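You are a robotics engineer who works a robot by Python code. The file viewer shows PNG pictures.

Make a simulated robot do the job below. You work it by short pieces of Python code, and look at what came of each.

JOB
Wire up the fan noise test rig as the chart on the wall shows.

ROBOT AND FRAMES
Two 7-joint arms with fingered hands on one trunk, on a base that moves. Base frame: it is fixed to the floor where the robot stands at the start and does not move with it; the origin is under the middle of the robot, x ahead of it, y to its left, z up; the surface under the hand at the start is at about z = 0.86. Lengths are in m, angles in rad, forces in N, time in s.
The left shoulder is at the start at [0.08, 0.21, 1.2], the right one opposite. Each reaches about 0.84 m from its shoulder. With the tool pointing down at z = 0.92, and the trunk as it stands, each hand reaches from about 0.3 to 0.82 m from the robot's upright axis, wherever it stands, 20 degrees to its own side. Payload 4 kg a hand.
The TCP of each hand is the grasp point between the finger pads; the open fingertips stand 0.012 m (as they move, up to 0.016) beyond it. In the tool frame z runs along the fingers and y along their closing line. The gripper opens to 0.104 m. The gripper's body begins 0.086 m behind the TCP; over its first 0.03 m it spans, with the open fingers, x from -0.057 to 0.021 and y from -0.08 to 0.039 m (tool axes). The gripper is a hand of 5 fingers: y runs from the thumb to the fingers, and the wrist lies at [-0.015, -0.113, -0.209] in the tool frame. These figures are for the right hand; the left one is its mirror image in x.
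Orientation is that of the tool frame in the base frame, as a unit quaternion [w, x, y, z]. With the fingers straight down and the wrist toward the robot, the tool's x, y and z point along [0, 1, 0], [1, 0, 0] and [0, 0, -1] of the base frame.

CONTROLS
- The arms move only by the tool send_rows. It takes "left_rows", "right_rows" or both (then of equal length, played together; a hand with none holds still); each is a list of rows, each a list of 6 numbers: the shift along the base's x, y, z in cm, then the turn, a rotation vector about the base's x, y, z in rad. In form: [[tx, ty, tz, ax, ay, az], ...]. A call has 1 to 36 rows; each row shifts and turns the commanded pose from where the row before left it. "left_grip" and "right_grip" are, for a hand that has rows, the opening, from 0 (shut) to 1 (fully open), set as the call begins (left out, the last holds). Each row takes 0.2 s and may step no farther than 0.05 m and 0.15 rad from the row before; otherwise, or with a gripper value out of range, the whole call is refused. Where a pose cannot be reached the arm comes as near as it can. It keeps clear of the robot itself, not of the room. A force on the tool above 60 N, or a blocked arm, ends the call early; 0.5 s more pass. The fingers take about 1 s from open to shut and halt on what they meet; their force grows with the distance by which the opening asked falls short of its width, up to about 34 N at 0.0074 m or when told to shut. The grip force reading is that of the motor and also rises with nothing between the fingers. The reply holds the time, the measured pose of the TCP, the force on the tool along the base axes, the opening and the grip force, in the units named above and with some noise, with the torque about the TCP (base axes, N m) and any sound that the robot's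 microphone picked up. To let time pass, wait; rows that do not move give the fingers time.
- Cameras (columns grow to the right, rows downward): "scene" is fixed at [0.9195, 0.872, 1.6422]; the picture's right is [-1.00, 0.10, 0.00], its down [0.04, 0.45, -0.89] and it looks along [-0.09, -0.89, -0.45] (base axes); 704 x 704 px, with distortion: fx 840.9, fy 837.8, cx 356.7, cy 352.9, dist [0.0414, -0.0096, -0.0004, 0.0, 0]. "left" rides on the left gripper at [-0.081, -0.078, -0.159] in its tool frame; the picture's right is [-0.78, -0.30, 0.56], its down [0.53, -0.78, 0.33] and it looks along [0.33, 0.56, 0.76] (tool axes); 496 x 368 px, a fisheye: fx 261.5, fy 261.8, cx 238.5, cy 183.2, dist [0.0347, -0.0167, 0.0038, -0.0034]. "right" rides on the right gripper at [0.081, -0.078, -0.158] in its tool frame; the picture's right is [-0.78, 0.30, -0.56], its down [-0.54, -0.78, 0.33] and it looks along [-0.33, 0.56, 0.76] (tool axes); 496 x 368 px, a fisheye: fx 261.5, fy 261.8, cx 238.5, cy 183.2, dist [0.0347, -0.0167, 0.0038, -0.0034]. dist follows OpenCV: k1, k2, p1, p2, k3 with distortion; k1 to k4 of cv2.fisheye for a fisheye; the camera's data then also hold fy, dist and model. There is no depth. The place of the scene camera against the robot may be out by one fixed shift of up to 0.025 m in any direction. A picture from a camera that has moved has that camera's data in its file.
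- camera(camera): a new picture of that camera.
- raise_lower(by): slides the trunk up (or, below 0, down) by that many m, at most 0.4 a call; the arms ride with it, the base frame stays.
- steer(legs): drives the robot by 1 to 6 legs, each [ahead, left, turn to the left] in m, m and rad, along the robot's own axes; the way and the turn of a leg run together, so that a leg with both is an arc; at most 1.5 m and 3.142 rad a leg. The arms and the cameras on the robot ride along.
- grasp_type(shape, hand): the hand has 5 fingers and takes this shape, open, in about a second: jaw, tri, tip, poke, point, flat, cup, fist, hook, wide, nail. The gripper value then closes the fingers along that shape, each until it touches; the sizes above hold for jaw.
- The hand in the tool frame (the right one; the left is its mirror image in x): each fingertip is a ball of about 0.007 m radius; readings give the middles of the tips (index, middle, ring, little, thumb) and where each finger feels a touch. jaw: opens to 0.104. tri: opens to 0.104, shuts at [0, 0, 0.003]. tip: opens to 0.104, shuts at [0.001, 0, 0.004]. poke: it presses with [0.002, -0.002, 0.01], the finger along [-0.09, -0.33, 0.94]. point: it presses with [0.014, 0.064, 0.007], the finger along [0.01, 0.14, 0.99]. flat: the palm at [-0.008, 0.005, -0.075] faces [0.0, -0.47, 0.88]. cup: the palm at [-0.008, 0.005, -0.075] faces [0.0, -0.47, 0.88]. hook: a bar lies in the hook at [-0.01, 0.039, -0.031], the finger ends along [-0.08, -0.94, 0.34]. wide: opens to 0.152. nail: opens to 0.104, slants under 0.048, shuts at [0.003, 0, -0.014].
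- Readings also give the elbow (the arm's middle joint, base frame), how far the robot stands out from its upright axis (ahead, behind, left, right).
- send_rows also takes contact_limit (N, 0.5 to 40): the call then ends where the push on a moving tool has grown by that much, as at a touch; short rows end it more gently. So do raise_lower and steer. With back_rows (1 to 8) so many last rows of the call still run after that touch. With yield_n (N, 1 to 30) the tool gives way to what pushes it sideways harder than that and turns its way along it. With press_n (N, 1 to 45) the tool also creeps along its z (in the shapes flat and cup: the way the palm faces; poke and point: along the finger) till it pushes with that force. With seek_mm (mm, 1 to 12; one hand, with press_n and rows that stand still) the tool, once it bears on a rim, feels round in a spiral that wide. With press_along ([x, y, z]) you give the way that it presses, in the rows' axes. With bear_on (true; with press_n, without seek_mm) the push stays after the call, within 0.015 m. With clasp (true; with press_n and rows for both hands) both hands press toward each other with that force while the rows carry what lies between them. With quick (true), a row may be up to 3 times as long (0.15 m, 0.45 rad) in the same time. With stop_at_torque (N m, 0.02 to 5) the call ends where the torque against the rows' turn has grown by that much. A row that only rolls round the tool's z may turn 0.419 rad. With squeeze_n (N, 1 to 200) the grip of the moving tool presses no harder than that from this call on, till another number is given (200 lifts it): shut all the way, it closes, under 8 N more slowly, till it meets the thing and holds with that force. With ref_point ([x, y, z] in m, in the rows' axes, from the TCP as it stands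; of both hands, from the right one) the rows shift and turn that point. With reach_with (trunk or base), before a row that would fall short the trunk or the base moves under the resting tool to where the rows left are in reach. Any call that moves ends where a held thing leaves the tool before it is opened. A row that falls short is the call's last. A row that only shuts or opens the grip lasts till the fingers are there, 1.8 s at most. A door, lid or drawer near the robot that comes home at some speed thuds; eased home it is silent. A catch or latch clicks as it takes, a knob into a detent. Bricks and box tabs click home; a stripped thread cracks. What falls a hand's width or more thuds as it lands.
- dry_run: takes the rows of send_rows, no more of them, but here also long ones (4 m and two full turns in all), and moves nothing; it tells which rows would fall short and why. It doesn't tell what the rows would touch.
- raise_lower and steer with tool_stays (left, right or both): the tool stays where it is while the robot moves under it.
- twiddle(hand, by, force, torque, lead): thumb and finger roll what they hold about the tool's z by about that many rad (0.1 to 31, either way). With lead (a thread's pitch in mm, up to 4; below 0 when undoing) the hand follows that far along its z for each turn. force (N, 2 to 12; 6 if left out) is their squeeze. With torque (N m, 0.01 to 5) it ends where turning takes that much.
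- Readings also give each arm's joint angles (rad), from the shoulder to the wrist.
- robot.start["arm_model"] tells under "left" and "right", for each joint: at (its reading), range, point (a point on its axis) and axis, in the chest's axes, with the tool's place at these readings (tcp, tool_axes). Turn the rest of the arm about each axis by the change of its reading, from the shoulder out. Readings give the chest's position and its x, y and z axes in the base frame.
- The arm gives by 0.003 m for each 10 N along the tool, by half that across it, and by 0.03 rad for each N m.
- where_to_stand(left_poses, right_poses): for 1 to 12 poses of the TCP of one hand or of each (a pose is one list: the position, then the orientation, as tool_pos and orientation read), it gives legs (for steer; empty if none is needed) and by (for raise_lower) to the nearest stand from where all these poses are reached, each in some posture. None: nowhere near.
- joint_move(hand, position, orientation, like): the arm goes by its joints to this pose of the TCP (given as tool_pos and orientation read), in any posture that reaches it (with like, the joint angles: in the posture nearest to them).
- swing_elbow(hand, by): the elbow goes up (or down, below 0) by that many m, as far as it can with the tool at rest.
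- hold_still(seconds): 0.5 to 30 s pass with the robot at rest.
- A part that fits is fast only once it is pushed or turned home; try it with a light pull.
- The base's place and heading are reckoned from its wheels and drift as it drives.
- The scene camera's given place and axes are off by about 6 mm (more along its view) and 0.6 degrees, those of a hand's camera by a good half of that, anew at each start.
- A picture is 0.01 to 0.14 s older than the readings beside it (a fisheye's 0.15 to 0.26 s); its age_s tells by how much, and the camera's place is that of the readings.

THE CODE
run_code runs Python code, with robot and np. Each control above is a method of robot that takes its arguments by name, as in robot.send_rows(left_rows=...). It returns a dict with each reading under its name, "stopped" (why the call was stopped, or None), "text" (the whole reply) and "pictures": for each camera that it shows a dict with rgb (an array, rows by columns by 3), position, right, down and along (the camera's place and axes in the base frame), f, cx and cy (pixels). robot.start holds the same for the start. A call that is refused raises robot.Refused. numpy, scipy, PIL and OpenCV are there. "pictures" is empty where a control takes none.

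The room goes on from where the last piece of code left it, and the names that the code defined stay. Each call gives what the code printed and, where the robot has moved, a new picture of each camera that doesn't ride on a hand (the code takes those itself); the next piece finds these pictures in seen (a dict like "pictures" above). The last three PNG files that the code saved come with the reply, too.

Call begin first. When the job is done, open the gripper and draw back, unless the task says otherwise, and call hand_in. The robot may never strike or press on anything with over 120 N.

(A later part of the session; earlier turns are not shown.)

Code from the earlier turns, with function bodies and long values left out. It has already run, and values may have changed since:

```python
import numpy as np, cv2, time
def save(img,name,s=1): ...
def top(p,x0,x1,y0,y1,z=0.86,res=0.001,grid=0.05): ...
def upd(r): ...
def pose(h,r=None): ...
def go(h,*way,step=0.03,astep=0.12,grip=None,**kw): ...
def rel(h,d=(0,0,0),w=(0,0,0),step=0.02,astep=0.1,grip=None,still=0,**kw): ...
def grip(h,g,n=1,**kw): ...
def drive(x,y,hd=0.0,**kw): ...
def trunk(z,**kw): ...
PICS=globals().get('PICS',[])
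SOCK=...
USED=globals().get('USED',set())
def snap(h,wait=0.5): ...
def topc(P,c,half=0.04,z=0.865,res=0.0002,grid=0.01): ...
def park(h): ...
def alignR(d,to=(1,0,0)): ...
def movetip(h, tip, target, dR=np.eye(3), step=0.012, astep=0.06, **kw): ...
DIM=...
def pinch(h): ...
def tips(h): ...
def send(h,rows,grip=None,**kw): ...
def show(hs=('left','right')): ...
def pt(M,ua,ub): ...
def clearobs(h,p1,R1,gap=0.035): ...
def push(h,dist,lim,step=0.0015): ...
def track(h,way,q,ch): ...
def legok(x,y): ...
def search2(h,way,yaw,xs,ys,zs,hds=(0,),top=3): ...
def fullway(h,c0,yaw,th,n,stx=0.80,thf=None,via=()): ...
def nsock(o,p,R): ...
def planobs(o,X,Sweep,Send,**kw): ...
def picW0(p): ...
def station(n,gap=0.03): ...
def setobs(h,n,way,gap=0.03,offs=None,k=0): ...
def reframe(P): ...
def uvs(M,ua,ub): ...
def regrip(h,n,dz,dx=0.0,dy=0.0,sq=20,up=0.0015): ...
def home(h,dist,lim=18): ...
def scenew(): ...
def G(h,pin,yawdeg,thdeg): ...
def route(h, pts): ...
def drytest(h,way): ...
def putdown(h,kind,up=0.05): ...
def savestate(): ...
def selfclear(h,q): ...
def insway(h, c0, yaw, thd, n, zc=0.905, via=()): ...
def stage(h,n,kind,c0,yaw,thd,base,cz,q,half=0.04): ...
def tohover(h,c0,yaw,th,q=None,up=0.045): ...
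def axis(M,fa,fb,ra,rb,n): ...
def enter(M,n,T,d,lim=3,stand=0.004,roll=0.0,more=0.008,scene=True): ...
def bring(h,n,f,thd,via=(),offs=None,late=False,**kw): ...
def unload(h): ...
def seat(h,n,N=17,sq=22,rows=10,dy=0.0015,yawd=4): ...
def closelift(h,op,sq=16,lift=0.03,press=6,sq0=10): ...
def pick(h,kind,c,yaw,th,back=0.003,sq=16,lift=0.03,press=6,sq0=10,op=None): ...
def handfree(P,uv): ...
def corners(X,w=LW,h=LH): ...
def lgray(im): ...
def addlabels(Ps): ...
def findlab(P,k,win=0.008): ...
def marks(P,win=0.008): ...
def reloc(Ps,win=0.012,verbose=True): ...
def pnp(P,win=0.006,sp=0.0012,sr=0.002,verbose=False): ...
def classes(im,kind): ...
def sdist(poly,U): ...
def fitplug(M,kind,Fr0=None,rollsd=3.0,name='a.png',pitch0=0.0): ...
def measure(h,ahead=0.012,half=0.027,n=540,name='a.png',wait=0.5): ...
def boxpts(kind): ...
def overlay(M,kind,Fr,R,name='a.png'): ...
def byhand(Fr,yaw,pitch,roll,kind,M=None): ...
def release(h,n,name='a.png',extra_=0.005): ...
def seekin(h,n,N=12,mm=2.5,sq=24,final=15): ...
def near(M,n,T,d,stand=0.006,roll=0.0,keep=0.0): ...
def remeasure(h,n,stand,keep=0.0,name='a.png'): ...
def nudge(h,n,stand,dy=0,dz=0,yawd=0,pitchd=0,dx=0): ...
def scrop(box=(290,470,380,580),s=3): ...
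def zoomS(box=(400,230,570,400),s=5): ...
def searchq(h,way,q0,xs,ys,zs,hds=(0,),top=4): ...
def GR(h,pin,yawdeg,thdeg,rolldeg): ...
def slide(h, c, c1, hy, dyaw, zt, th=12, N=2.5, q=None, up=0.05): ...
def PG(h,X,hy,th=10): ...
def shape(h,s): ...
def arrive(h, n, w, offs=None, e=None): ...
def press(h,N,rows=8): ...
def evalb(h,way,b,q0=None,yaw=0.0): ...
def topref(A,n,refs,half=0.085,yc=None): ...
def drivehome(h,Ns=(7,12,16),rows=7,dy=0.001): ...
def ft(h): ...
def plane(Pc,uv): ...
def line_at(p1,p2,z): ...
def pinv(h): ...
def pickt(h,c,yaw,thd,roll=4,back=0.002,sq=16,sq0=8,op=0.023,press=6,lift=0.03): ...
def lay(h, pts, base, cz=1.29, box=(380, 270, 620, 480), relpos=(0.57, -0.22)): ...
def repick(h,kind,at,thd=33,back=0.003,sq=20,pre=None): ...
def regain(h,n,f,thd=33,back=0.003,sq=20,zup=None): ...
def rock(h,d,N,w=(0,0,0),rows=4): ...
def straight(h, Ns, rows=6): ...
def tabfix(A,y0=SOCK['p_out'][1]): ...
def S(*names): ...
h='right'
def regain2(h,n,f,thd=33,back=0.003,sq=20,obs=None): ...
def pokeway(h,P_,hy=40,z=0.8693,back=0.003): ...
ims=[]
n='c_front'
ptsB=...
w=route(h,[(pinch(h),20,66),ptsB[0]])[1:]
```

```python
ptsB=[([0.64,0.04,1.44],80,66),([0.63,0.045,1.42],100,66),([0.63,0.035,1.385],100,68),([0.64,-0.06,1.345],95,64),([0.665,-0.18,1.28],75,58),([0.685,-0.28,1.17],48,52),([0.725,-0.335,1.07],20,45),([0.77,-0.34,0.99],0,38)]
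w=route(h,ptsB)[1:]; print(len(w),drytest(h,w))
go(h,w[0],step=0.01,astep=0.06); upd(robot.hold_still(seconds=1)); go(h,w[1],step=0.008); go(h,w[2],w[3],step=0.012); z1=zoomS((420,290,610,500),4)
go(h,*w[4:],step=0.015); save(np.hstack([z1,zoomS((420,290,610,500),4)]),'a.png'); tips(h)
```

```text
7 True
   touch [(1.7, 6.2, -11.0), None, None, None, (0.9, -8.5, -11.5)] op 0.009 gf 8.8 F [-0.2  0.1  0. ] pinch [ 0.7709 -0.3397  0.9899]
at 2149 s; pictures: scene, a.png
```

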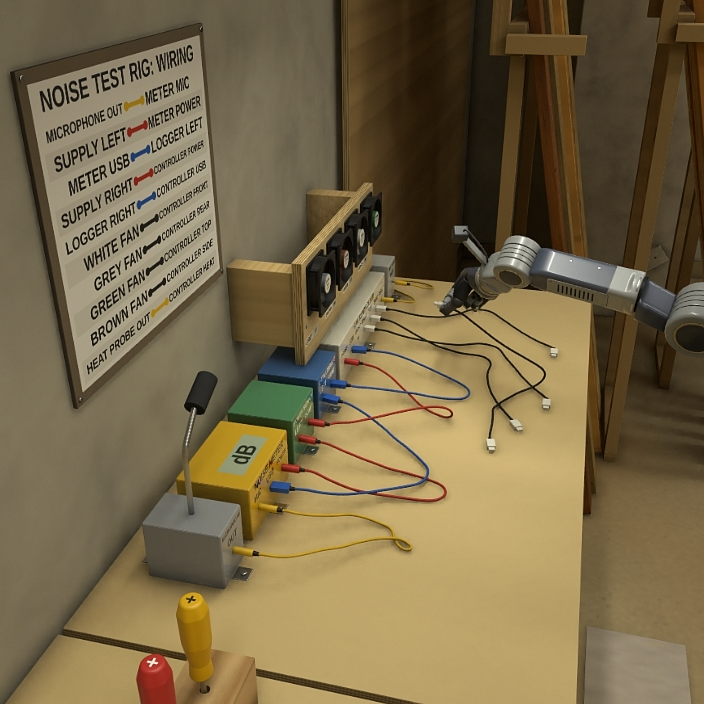

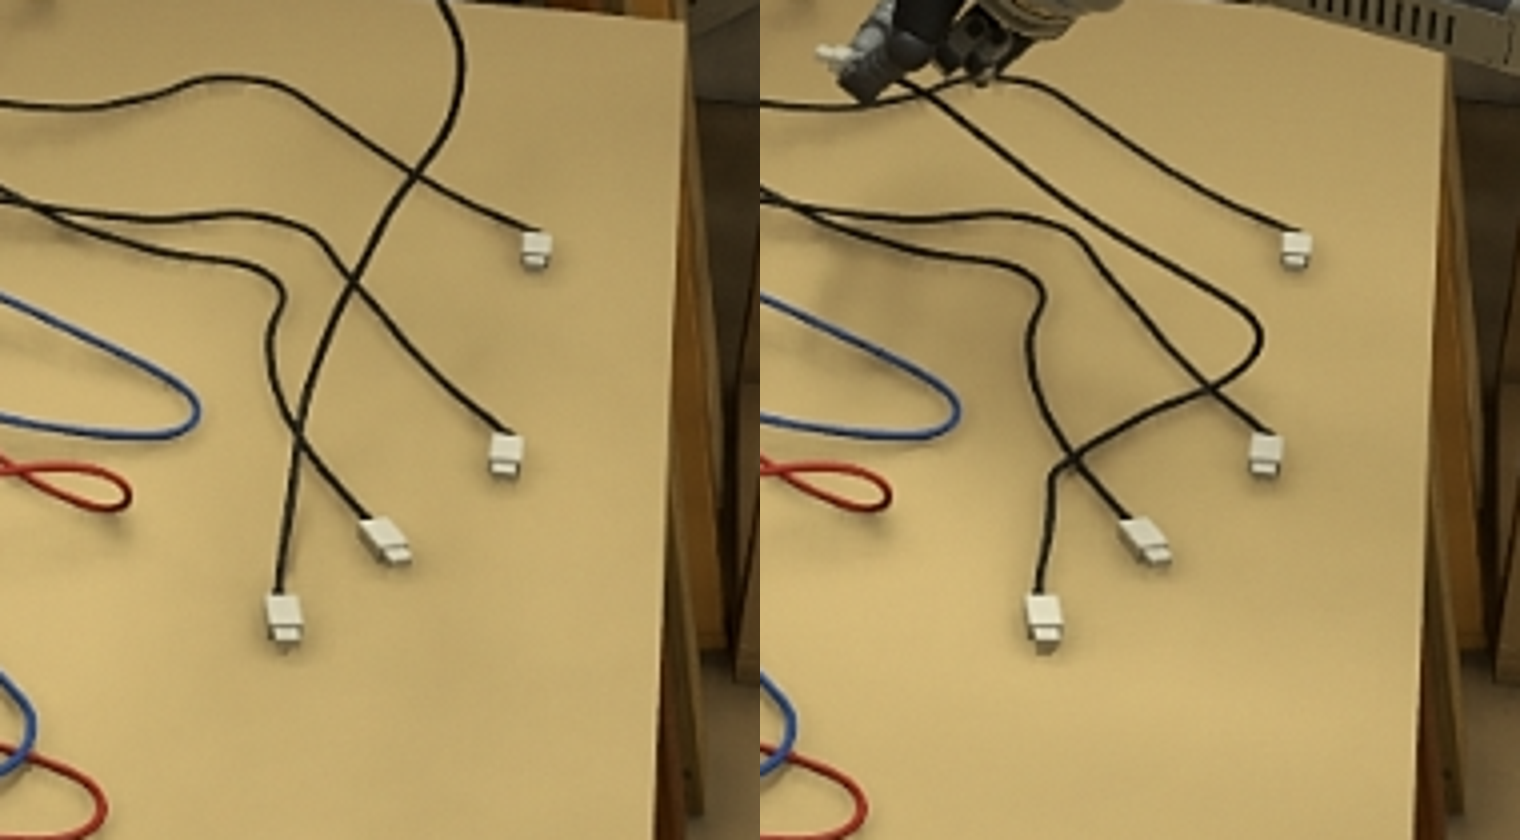

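```python
drive(0.255,SOCK[n][1]+0.35,tool_stays='right'); trunk(1.25,tool_stays='right'); tips(h)
st=station(n)
go(h,G(h,st-[0.06,0,-0.01],0,33),step=0.015); A=snap(h); reloc([A],win=0.015); save(A['rgb'],'b.png'); save(np.hstack([topc(A,pinch(h),0.027,z=pinch(h)[2],res=0.0001),zoomS((380,300,440,360),9)]),'a.png')
save(top(scenew(),0.45,1.0,-0.65,0.1,res=0.0008),'c.png')
```

```text
touch [(0.9, 5.8, -11.1), None, None, None, (0.1, -7.7, -11.7)] op 0.0091 gf 8.7 F [-0.1  0.1  0.5] pinch [ 0.7676 -0.3373  0.9904] 
reloc n=12 [ 1.9 -5.5  2.6 -5.6] med px 0.05
at 2157 s; pictures: scene, b.png, a.png, c.png
```

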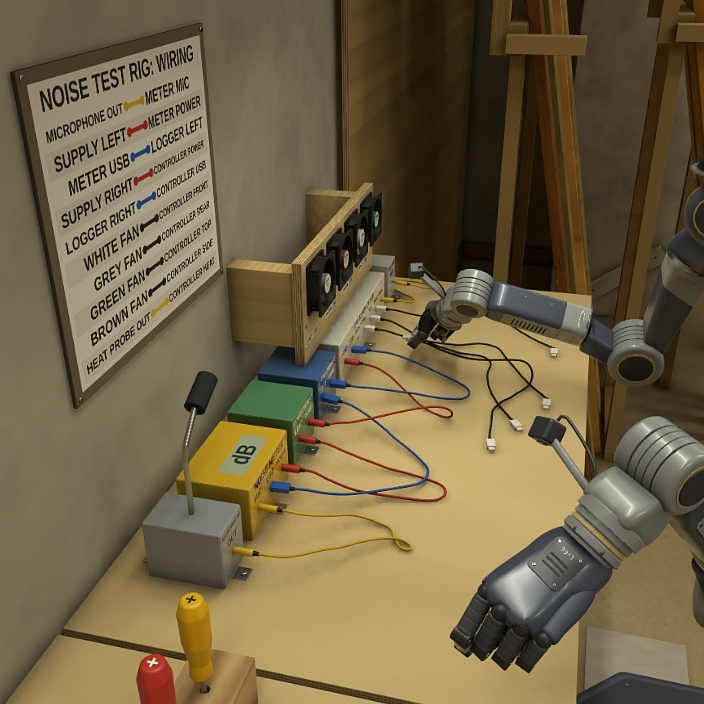

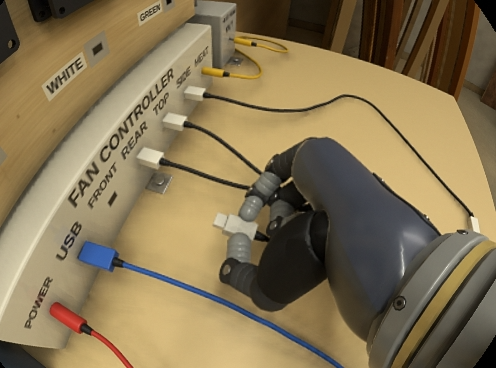

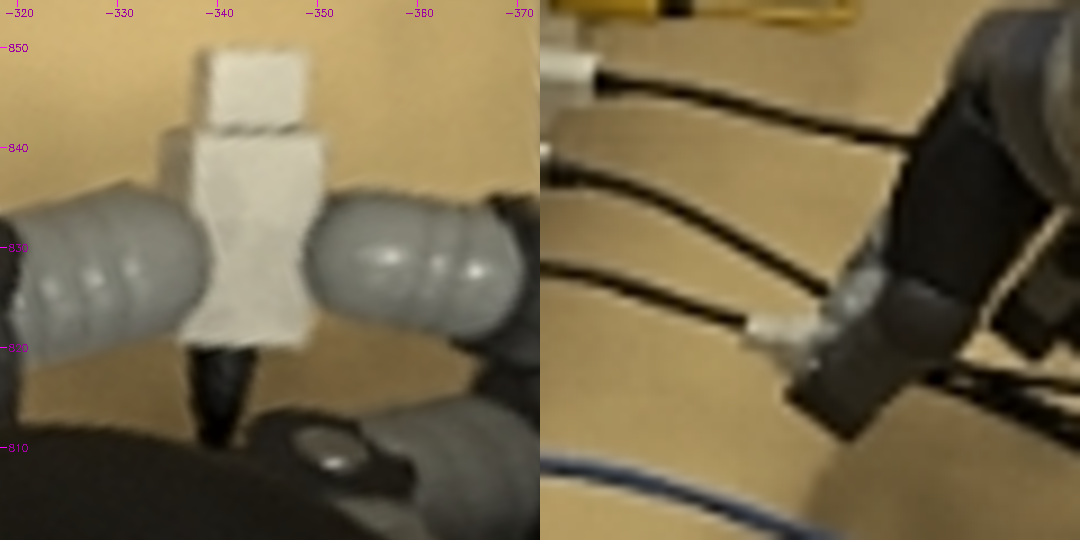

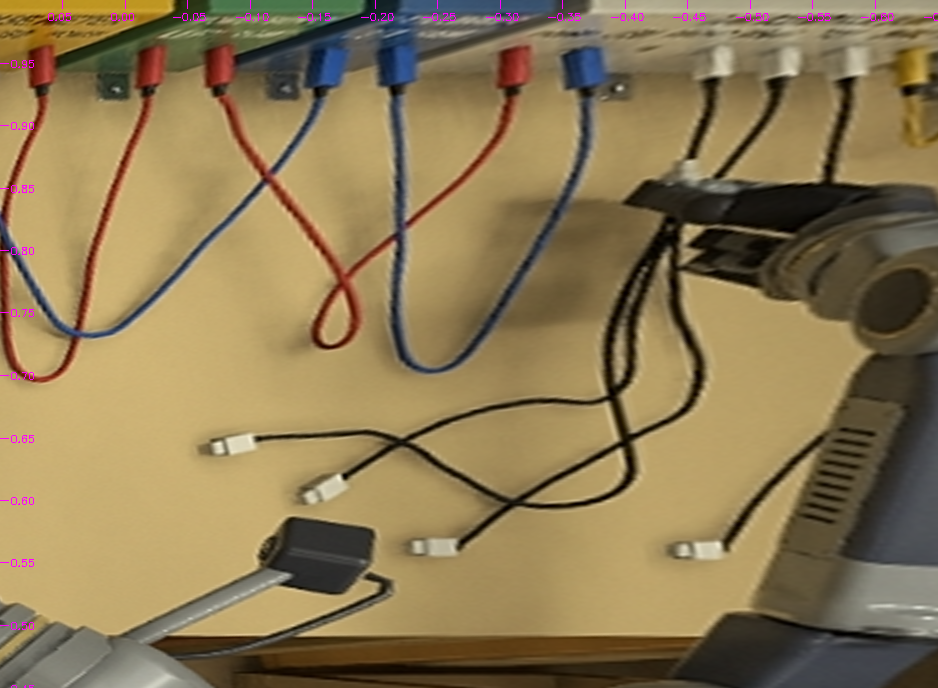

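```python
f=repick(h,'fan',[0.83,-0.342],pre=24); save(PICS[-1]['rgb'],'b.png')
```

```text
[stopped in row 3 (right hand): contact]
   plug fan [ 0.8367 -0.3495] yaw -1.0 len 30.5 wid 14.9
at 2164 s; pictures: scene, c.png, b.png
```

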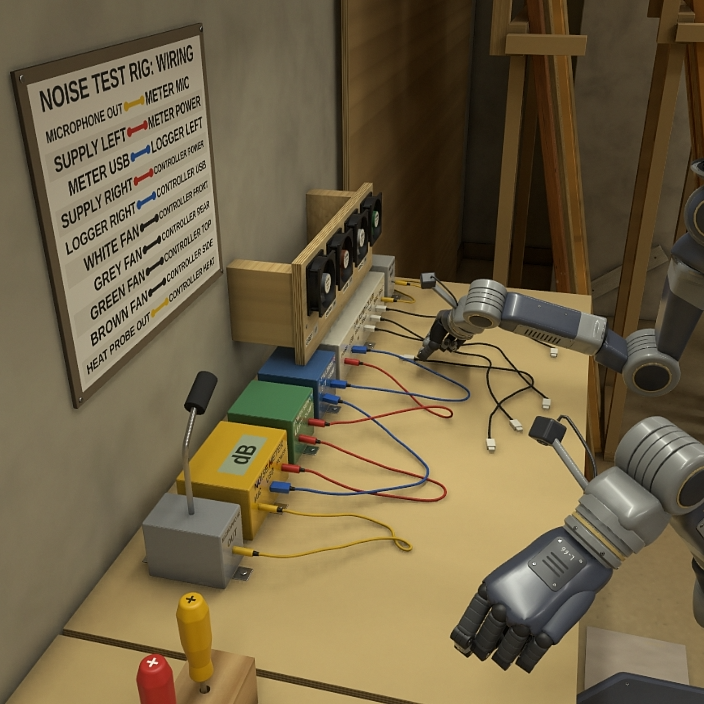

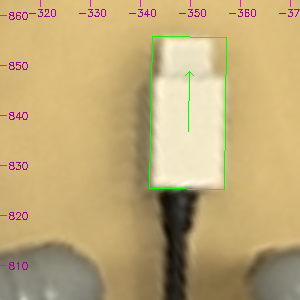

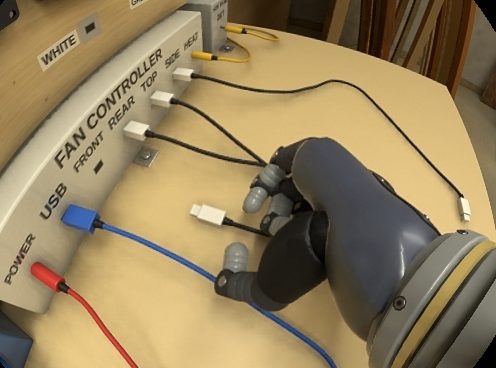

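```python
ok=pick(h,'fan',f[0],f[1],np.radians(33),sq=20,back=0.003); print(ok)
if ok: M=arrive(h,n,[G(h,st-[0.03,0,-0.003],0,33),G(h,st,0,33)])
```

```text
[stopped in row 6 (right hand): contact]
   touch [(0.1, 11.0, -9.9), None, None, None, (0.2, -12.9, -11.4)] op 0.0113 gf 8.6 F [-0.4  0.1  6.1] pinch [ 0.8341 -0.3486  0.8711] 
   touch [(1.1, 6.2, -9.6), None, None, None, (1.2, -8.4, -12.3)] op 0.0089 gf 9.2 F [-0.8 -1.  -0.2] pinch [ 0.834  -0.3485  0.8977] 
True
   touch [(1.3, 6.1, -10.0), None, None, None, (0.8, -7.3, -11.9)] op 0.0089 gf 9.1 F [ 0.2 -0.1 -0.1] pinch [ 0.8592 -0.3389  0.9059] 
reloc n=11 [ 0.5  0.3 -1.8  0.5] med px 0.11
  obs 9 4.75 [ 0.7415 -0.1303  1.0243] [-0.   -0.85  0.52] [-0.    0.49 -0.4   1.15  1.64 -1.26  1.73] (-0.08, 0.38, 0.1) (347, 55) socks 2
   posture differs by 0.50
   touch [(1.2, 5.2, -11.1), None, None, None, (0.1, -8.2, -11.9)] op 0.009 gf 9.1 F [-0.2 -0.3 -0.3] pinch [ 0.8879 -0.3394  0.9031] 
   marks seen 10 1 c [ 0.8999 -0.3394  0.9001]
at 2179 s; pictures: scene, a.png
```

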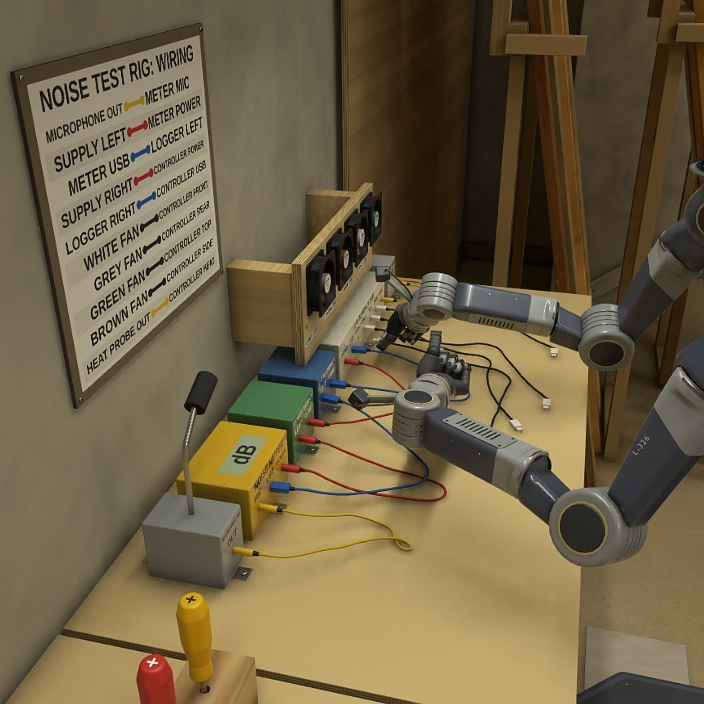

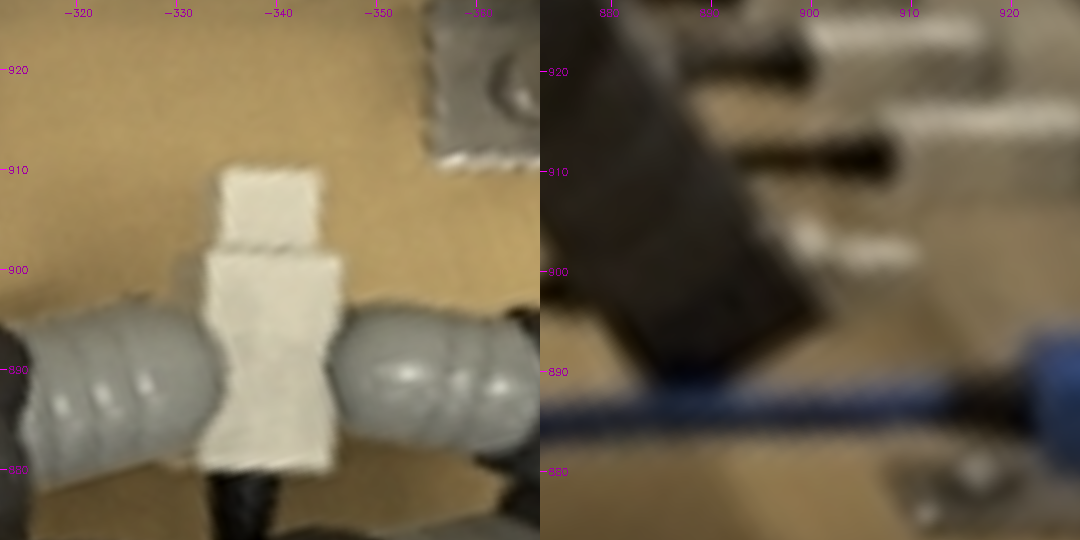

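```python
print(DIM, SOCK['c_usb'],SOCK['c_front'])
Fr=pt(M,(258,256),(820,272)); T,d,roll=byhand(Fr,-1.0,1.5,0,'fan',M)
save(topc(M['A'],[0.90,-0.31],0.05,z=0.901,res=0.000125),'a.png')
```

```text
{'jack': {'L': 0.028, 'W': 0.01, 'H': 0.01, 'T': 0.014}, 'bar': {'L': 0.0285, 'W': 0.012, 'H': 0.012, 'T': 0.009}, 'usb': {'L': 0.028, 'W': 0.016, 'H': 0.008, 'T': 0.009}, 'fan': {'L': 0.022, 'W': 0.014, 'H': 0.009, 'T': 0.008}} [ 0.94   -0.2885  0.9003] [ 0.94   -0.3385  0.9003]
   pt [ 0.9009 -0.3382  0.9002] [array([0.4, 0.1]), array([ 0.2, -0.1])]
at 2179 s; pictures: b.png, a.png
```

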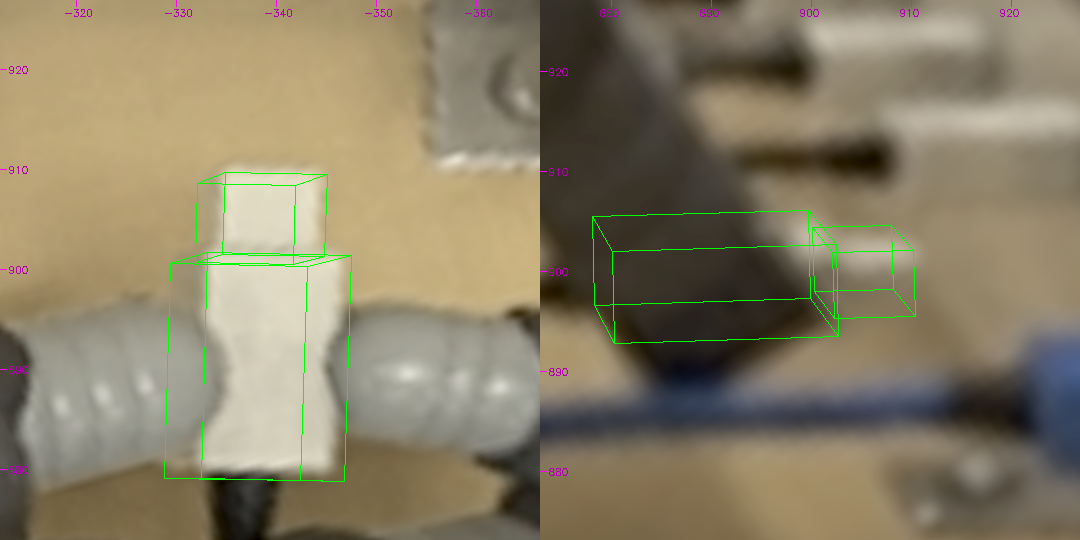

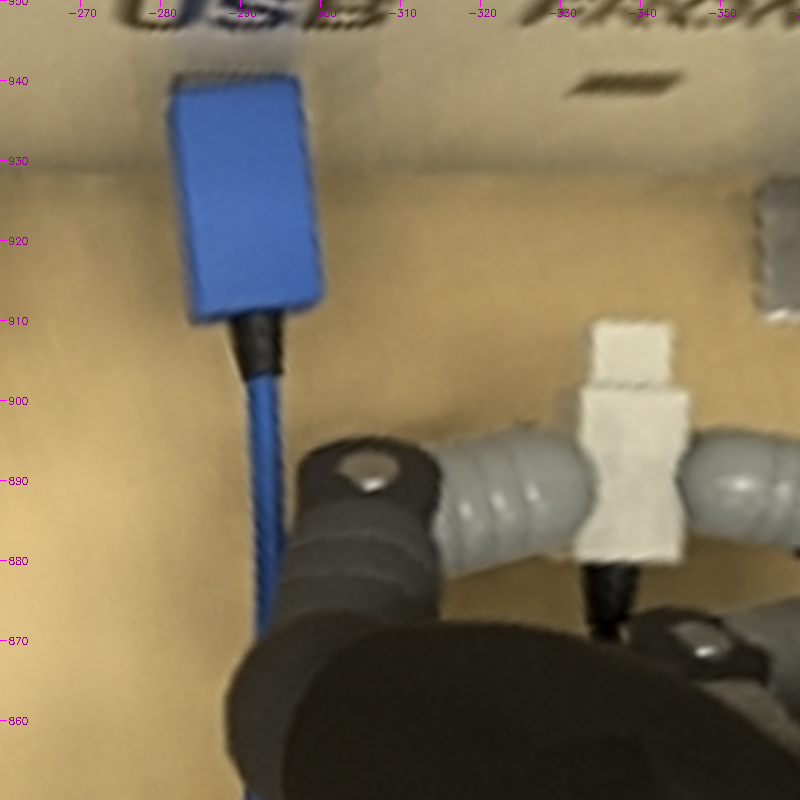

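```python
T,d,roll=byhand(Fr+[0.0004,0.0003,-0.0005],-1.0,1.5,0,'fan')
dR=alignR(d,[1,0,0]); 
clearobs(h,pose(h)[0]+[0.04,0,0],dR@pose(h)[1])
movetip(h,T,SOCK[n]+[-0.02,-0.0035,0.0005],dR,step=0.005); tips(h)
r=rel(h,[0.015,0,0],step=0.0015,contact_limit=1.5); tips(h)
M2=remeasure(h,n,0.005); save(topc(M2['A'],[0.92,-0.325],0.05,z=0.901,res=0.000125),'b.png')
```

```text
observer aside 0.00 gap 0.064
   touch [(0.7, 6.1, -11.4), None, None, None, (1.4, -8.1, -11.4)] op 0.009 gf 9.1 F [-0.   0.7  0.1] pinch [ 0.9004 -0.3426  0.9041] 
   touch [(1.5, 6.0, -10.8), None, None, None, (0.7, -7.4, -11.8)] op 0.009 gf 8.9 F [0.1 0.2 0.5] pinch [ 0.914  -0.344   0.9046] 
   touch [(0.8, 6.2, -11.4), None, None, None, (1.3, -8.2, -12.1)] op 0.009 gf 8.6 F [-0.1 -0.5 -0. ] pinch [ 0.9137 -0.344   0.9047] 
   marks 3 2
at 2183 s; pictures: scene, a.png, b.png
```

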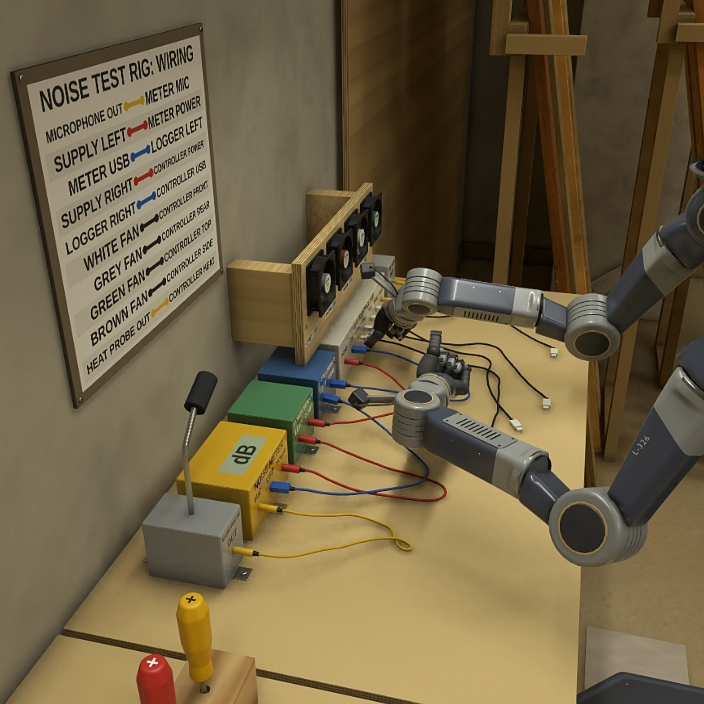

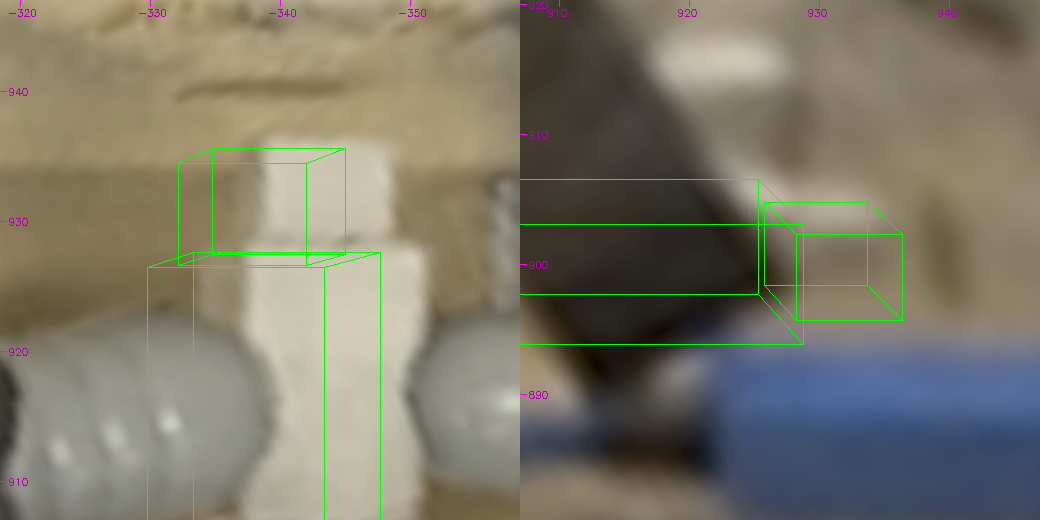

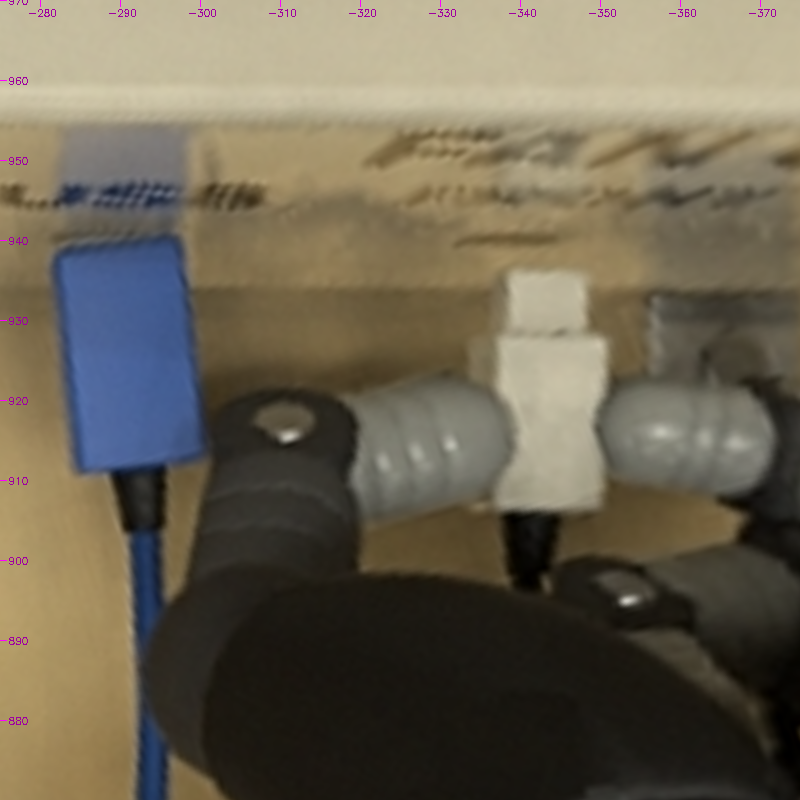

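```python
r=rel(h,[0,0.0034,-0.0006],step=0.0005,contact_limit=2.0,still=2); tips(h)
M2=remeasure(h,n,0.005); save(topc(M2['A'],[0.92,-0.325],0.05,z=0.901,res=0.000125),'b.png')
```

```text
touch [(1.1, 5.9, -10.9), None, None, None, (1.3, -9.1, -11.5)] op 0.009 gf 9.0 F [-0.1 -0.4  0.1] pinch [ 0.914  -0.3397  0.9043] 
   touch [(1.1, 5.3, -10.6), None, None, None, (1.2, -6.8, -11.8)] op 0.009 gf 9.4 F [-0.5 -0.3 -0.2] pinch [ 0.9139 -0.3396  0.9043] 
   marks 3 1
at 2186 s; pictures: scene, a.png, b.png
```

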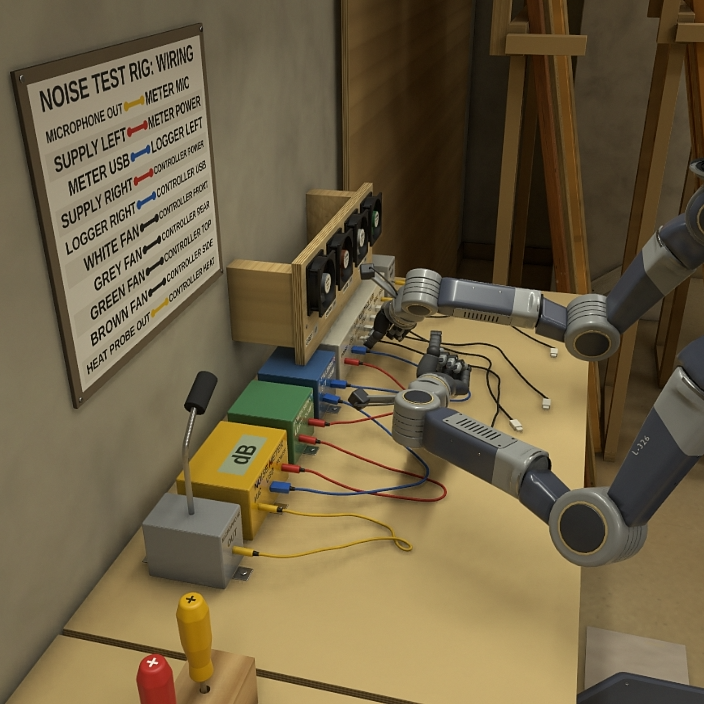

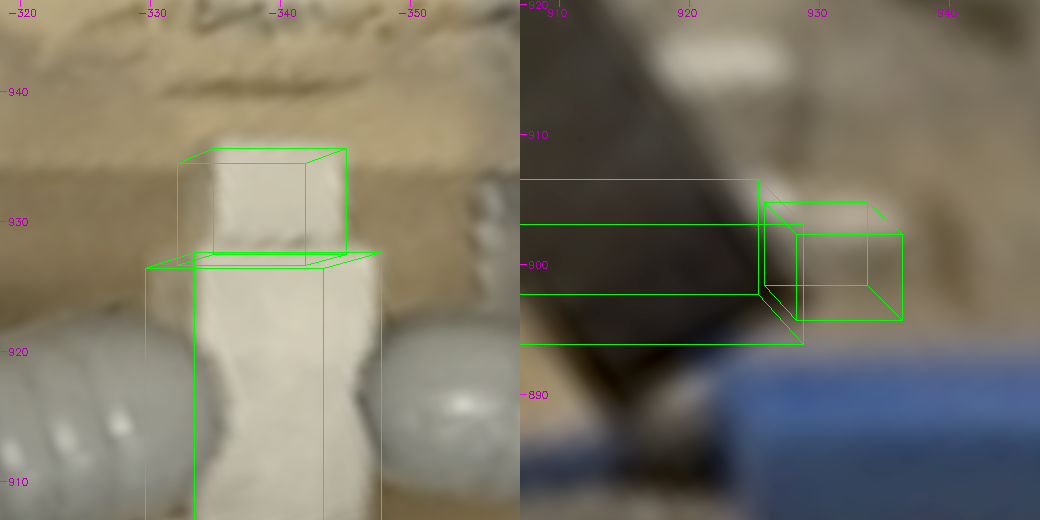

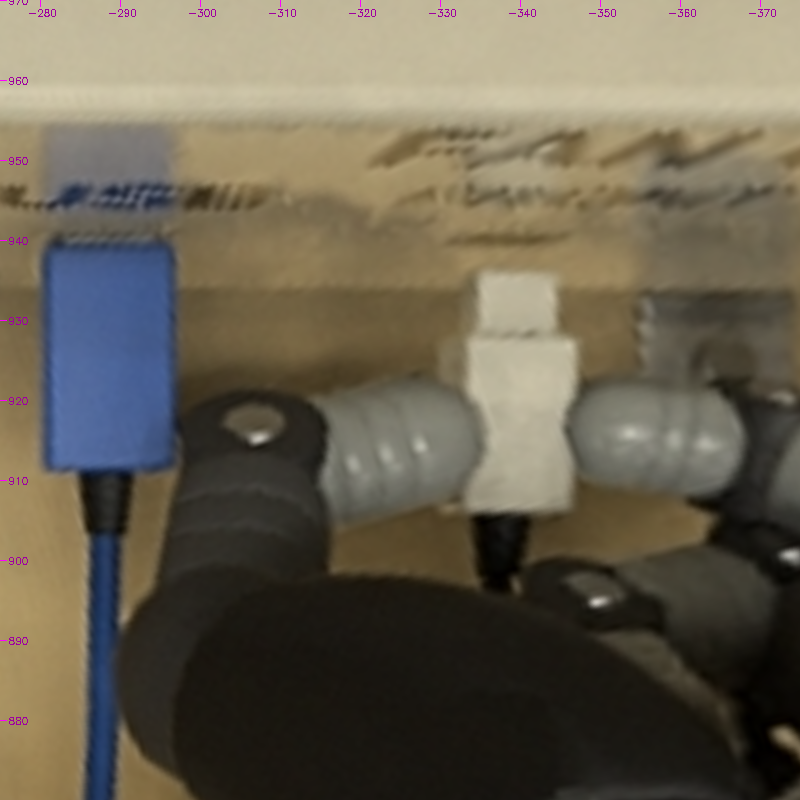

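```python
rel(h,[0,-0.0001,-0.0006],still=2); m,r=push(h,0.011,2.5,step=0.0008); M2=remeasure(h,n,0.005-m)
```

```text
[stopped in row 10 (right hand): contact]
   moved [ 6.2 -1.  -1.5]
   touch [(1.4, 5.5, -12.2), None, None, None, (2.2, -7.7, -13.8)] op 0.0082 gf 12.2 F [ 0.4 -1.3 -0.2] pinch [ 0.9194 -0.3401  0.9029] 
   touch [(2.4, 5.8, -13.3), None, None, None, (1.9, -6.8, -14.5)] op 0.0082 gf 9.4 F [ 0.4 -1.2 -0.1] pinch [ 0.9194 -0.34    0.9027] 
   marks 3 1
at 2190 s; pictures: scene, a.png
```

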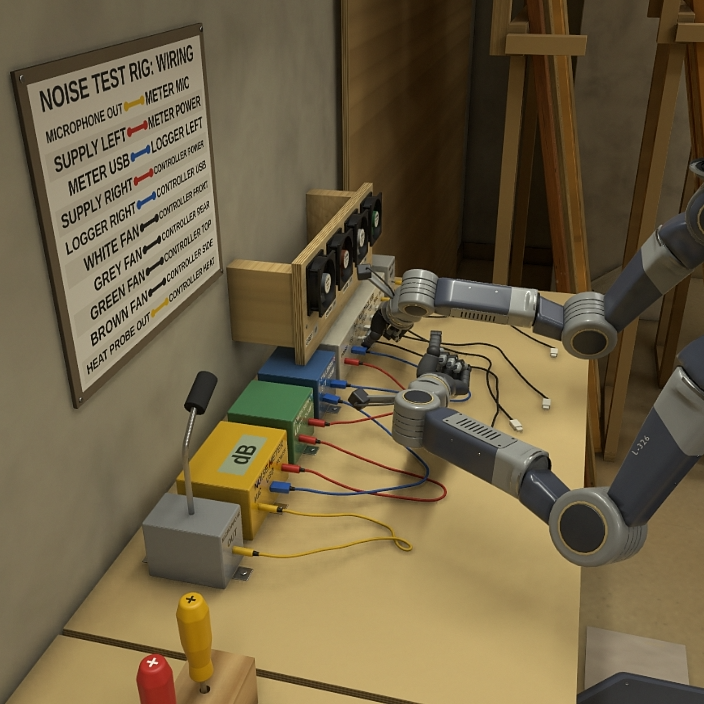

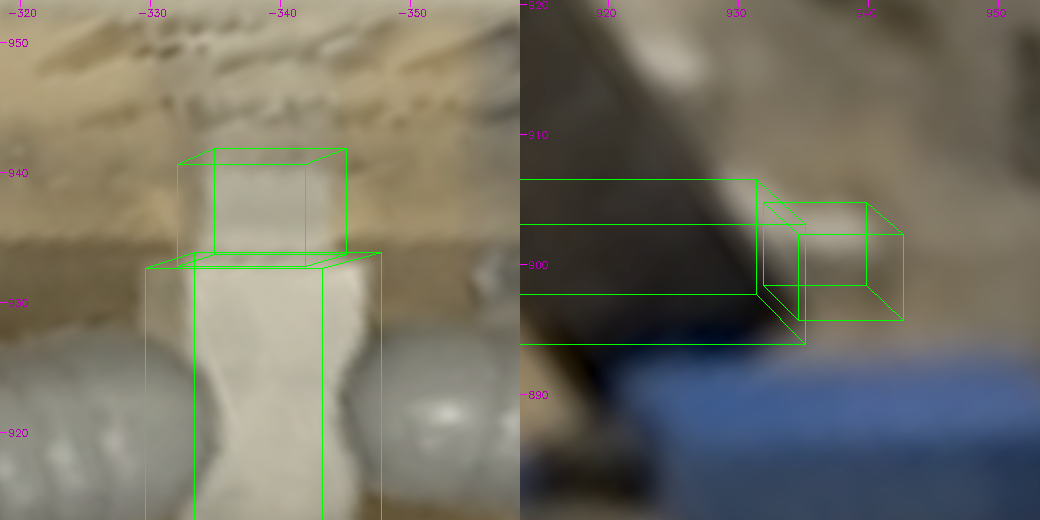

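```python
rel(h,[0,-0.0007,0]); grip(h,0.0,squeeze_n=24); ok=straight(h,(6,11,15,18)); print(ok); M2=remeasure(h,n,-0.008); save(topc(M2['A'],[0.92,-0.325],0.05,z=0.901,res=0.000125),'b.png')
```

```text
N 6 moved [ 2.4 -0.3  0.4]
   touch [(0.4, 6.9, -10.0), None, None, None, (0.3, -7.7, -10.7)] op 0.0083 gf 23.7 F [-4.1 -0.8  0. ] pinch [ 0.9217 -0.3403  0.9031] 
   N 11 moved [ 1.4  0.  -0.6]
   touch [(0.3, 6.5, -9.8), None, None, None, (0.3, -7.8, -12.0)] op 0.0083 gf 24.1 F [-8.2 -0.9  0.3] pinch [ 0.9231 -0.3403  0.9025] 
   N 15 moved [ 1.8  0.4 -0.6]
   touch [(0.4, 6.1, -9.0), None, None, None, (-0.9, -8.5, -11.5)] op 0.008 gf 24.3 F [-12.7  -0.6   0.3] pinch [ 0.9249 -0.3399  0.9019] 
   [heard: snap]
   N 18 moved [ 5.  -0.6  1. ]
   touch [(0.7, 6.5, -9.6), None, None, None, (-1.0, -8.2, -12.9)] op 0.0081 gf 23.9 F [-14.4  -0.5   0.4] pinch [ 0.9299 -0.3405  0.9029] HEARD snap
True
   touch [(0.1, 5.0, -10.3), None, None, None, (-0.4, -7.6, -12.3)] op 0.008 gf 24.5 F [-11.8  -0.5   0.5] pinch [ 0.9299 -0.3405  0.903 ] 
   marks 4 6
at 2197 s; pictures: scene, a.png, b.png
```

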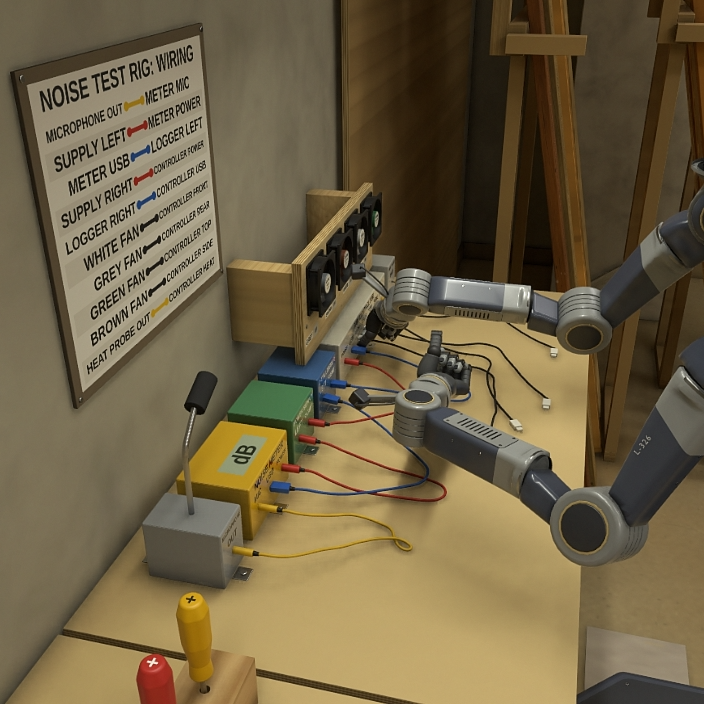

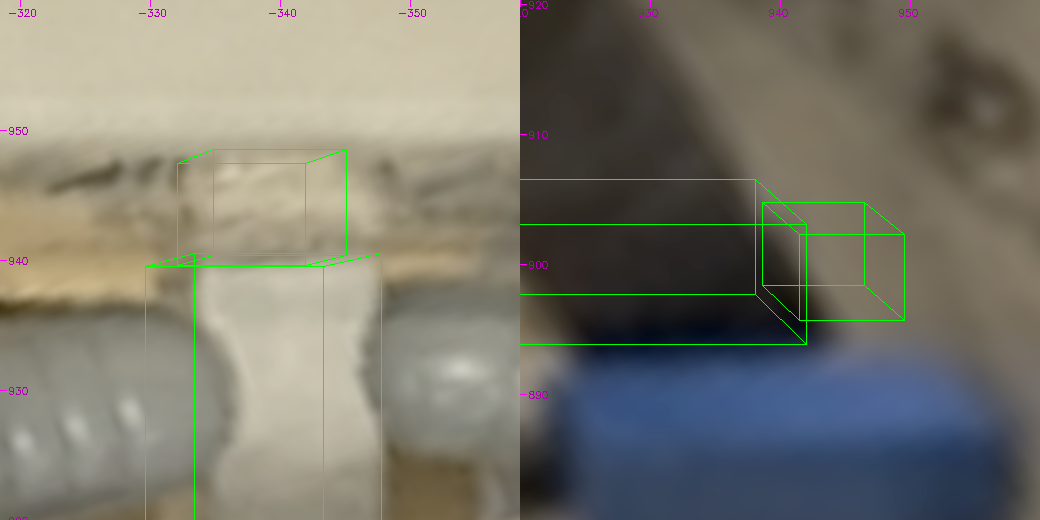

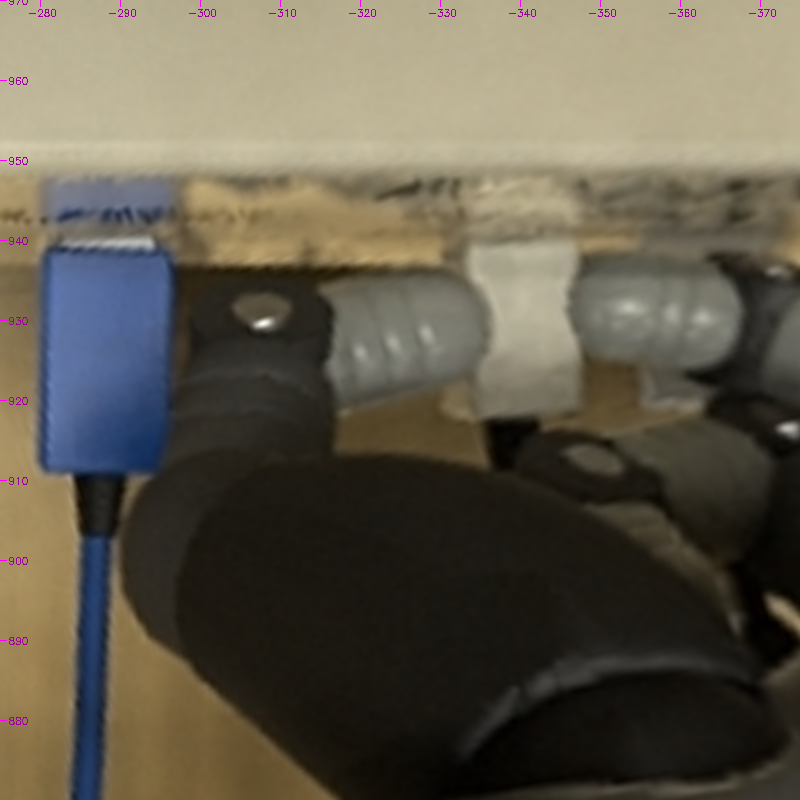

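```python
unload(h); send(h,[[0.]*6],(0.0155)/0.104); tips(h)
rel(h,[-0.001,-0.0005,0.012],step=0.004); tips(h); rel(h,[-0.004,0,0.012],step=0.008); rel(h,[-0.08,0,0.035],step=0.03); USED.add(n); savestate()
A=snap(h); save(topc(A,[0.91,-0.36],0.09,z=0.9045,res=0.00018),'b.png')
rel('left',[-0.06,0.03,0.08]); park('left'); go(h,G(h,[0.76,-0.40,1.08],0,33),step=0.04)
save(top(scenew(),0.45,1.0,-0.65,0.1,res=0.0008),'c.png')
```

```text
touch [None, None, None, None, (-0.1, -46.8, -16.5)] op 0.0163 gf 0.0 F [ 1.7 -0.8 -0.1] pinch [ 0.9266 -0.341   0.9031] 
   touch None op 0.0161 gf 0.0 F [0.6 0.2 0.1] pinch [ 0.9249 -0.3402  0.9156]
at 2211 s; pictures: scene, b.png, c.png
```

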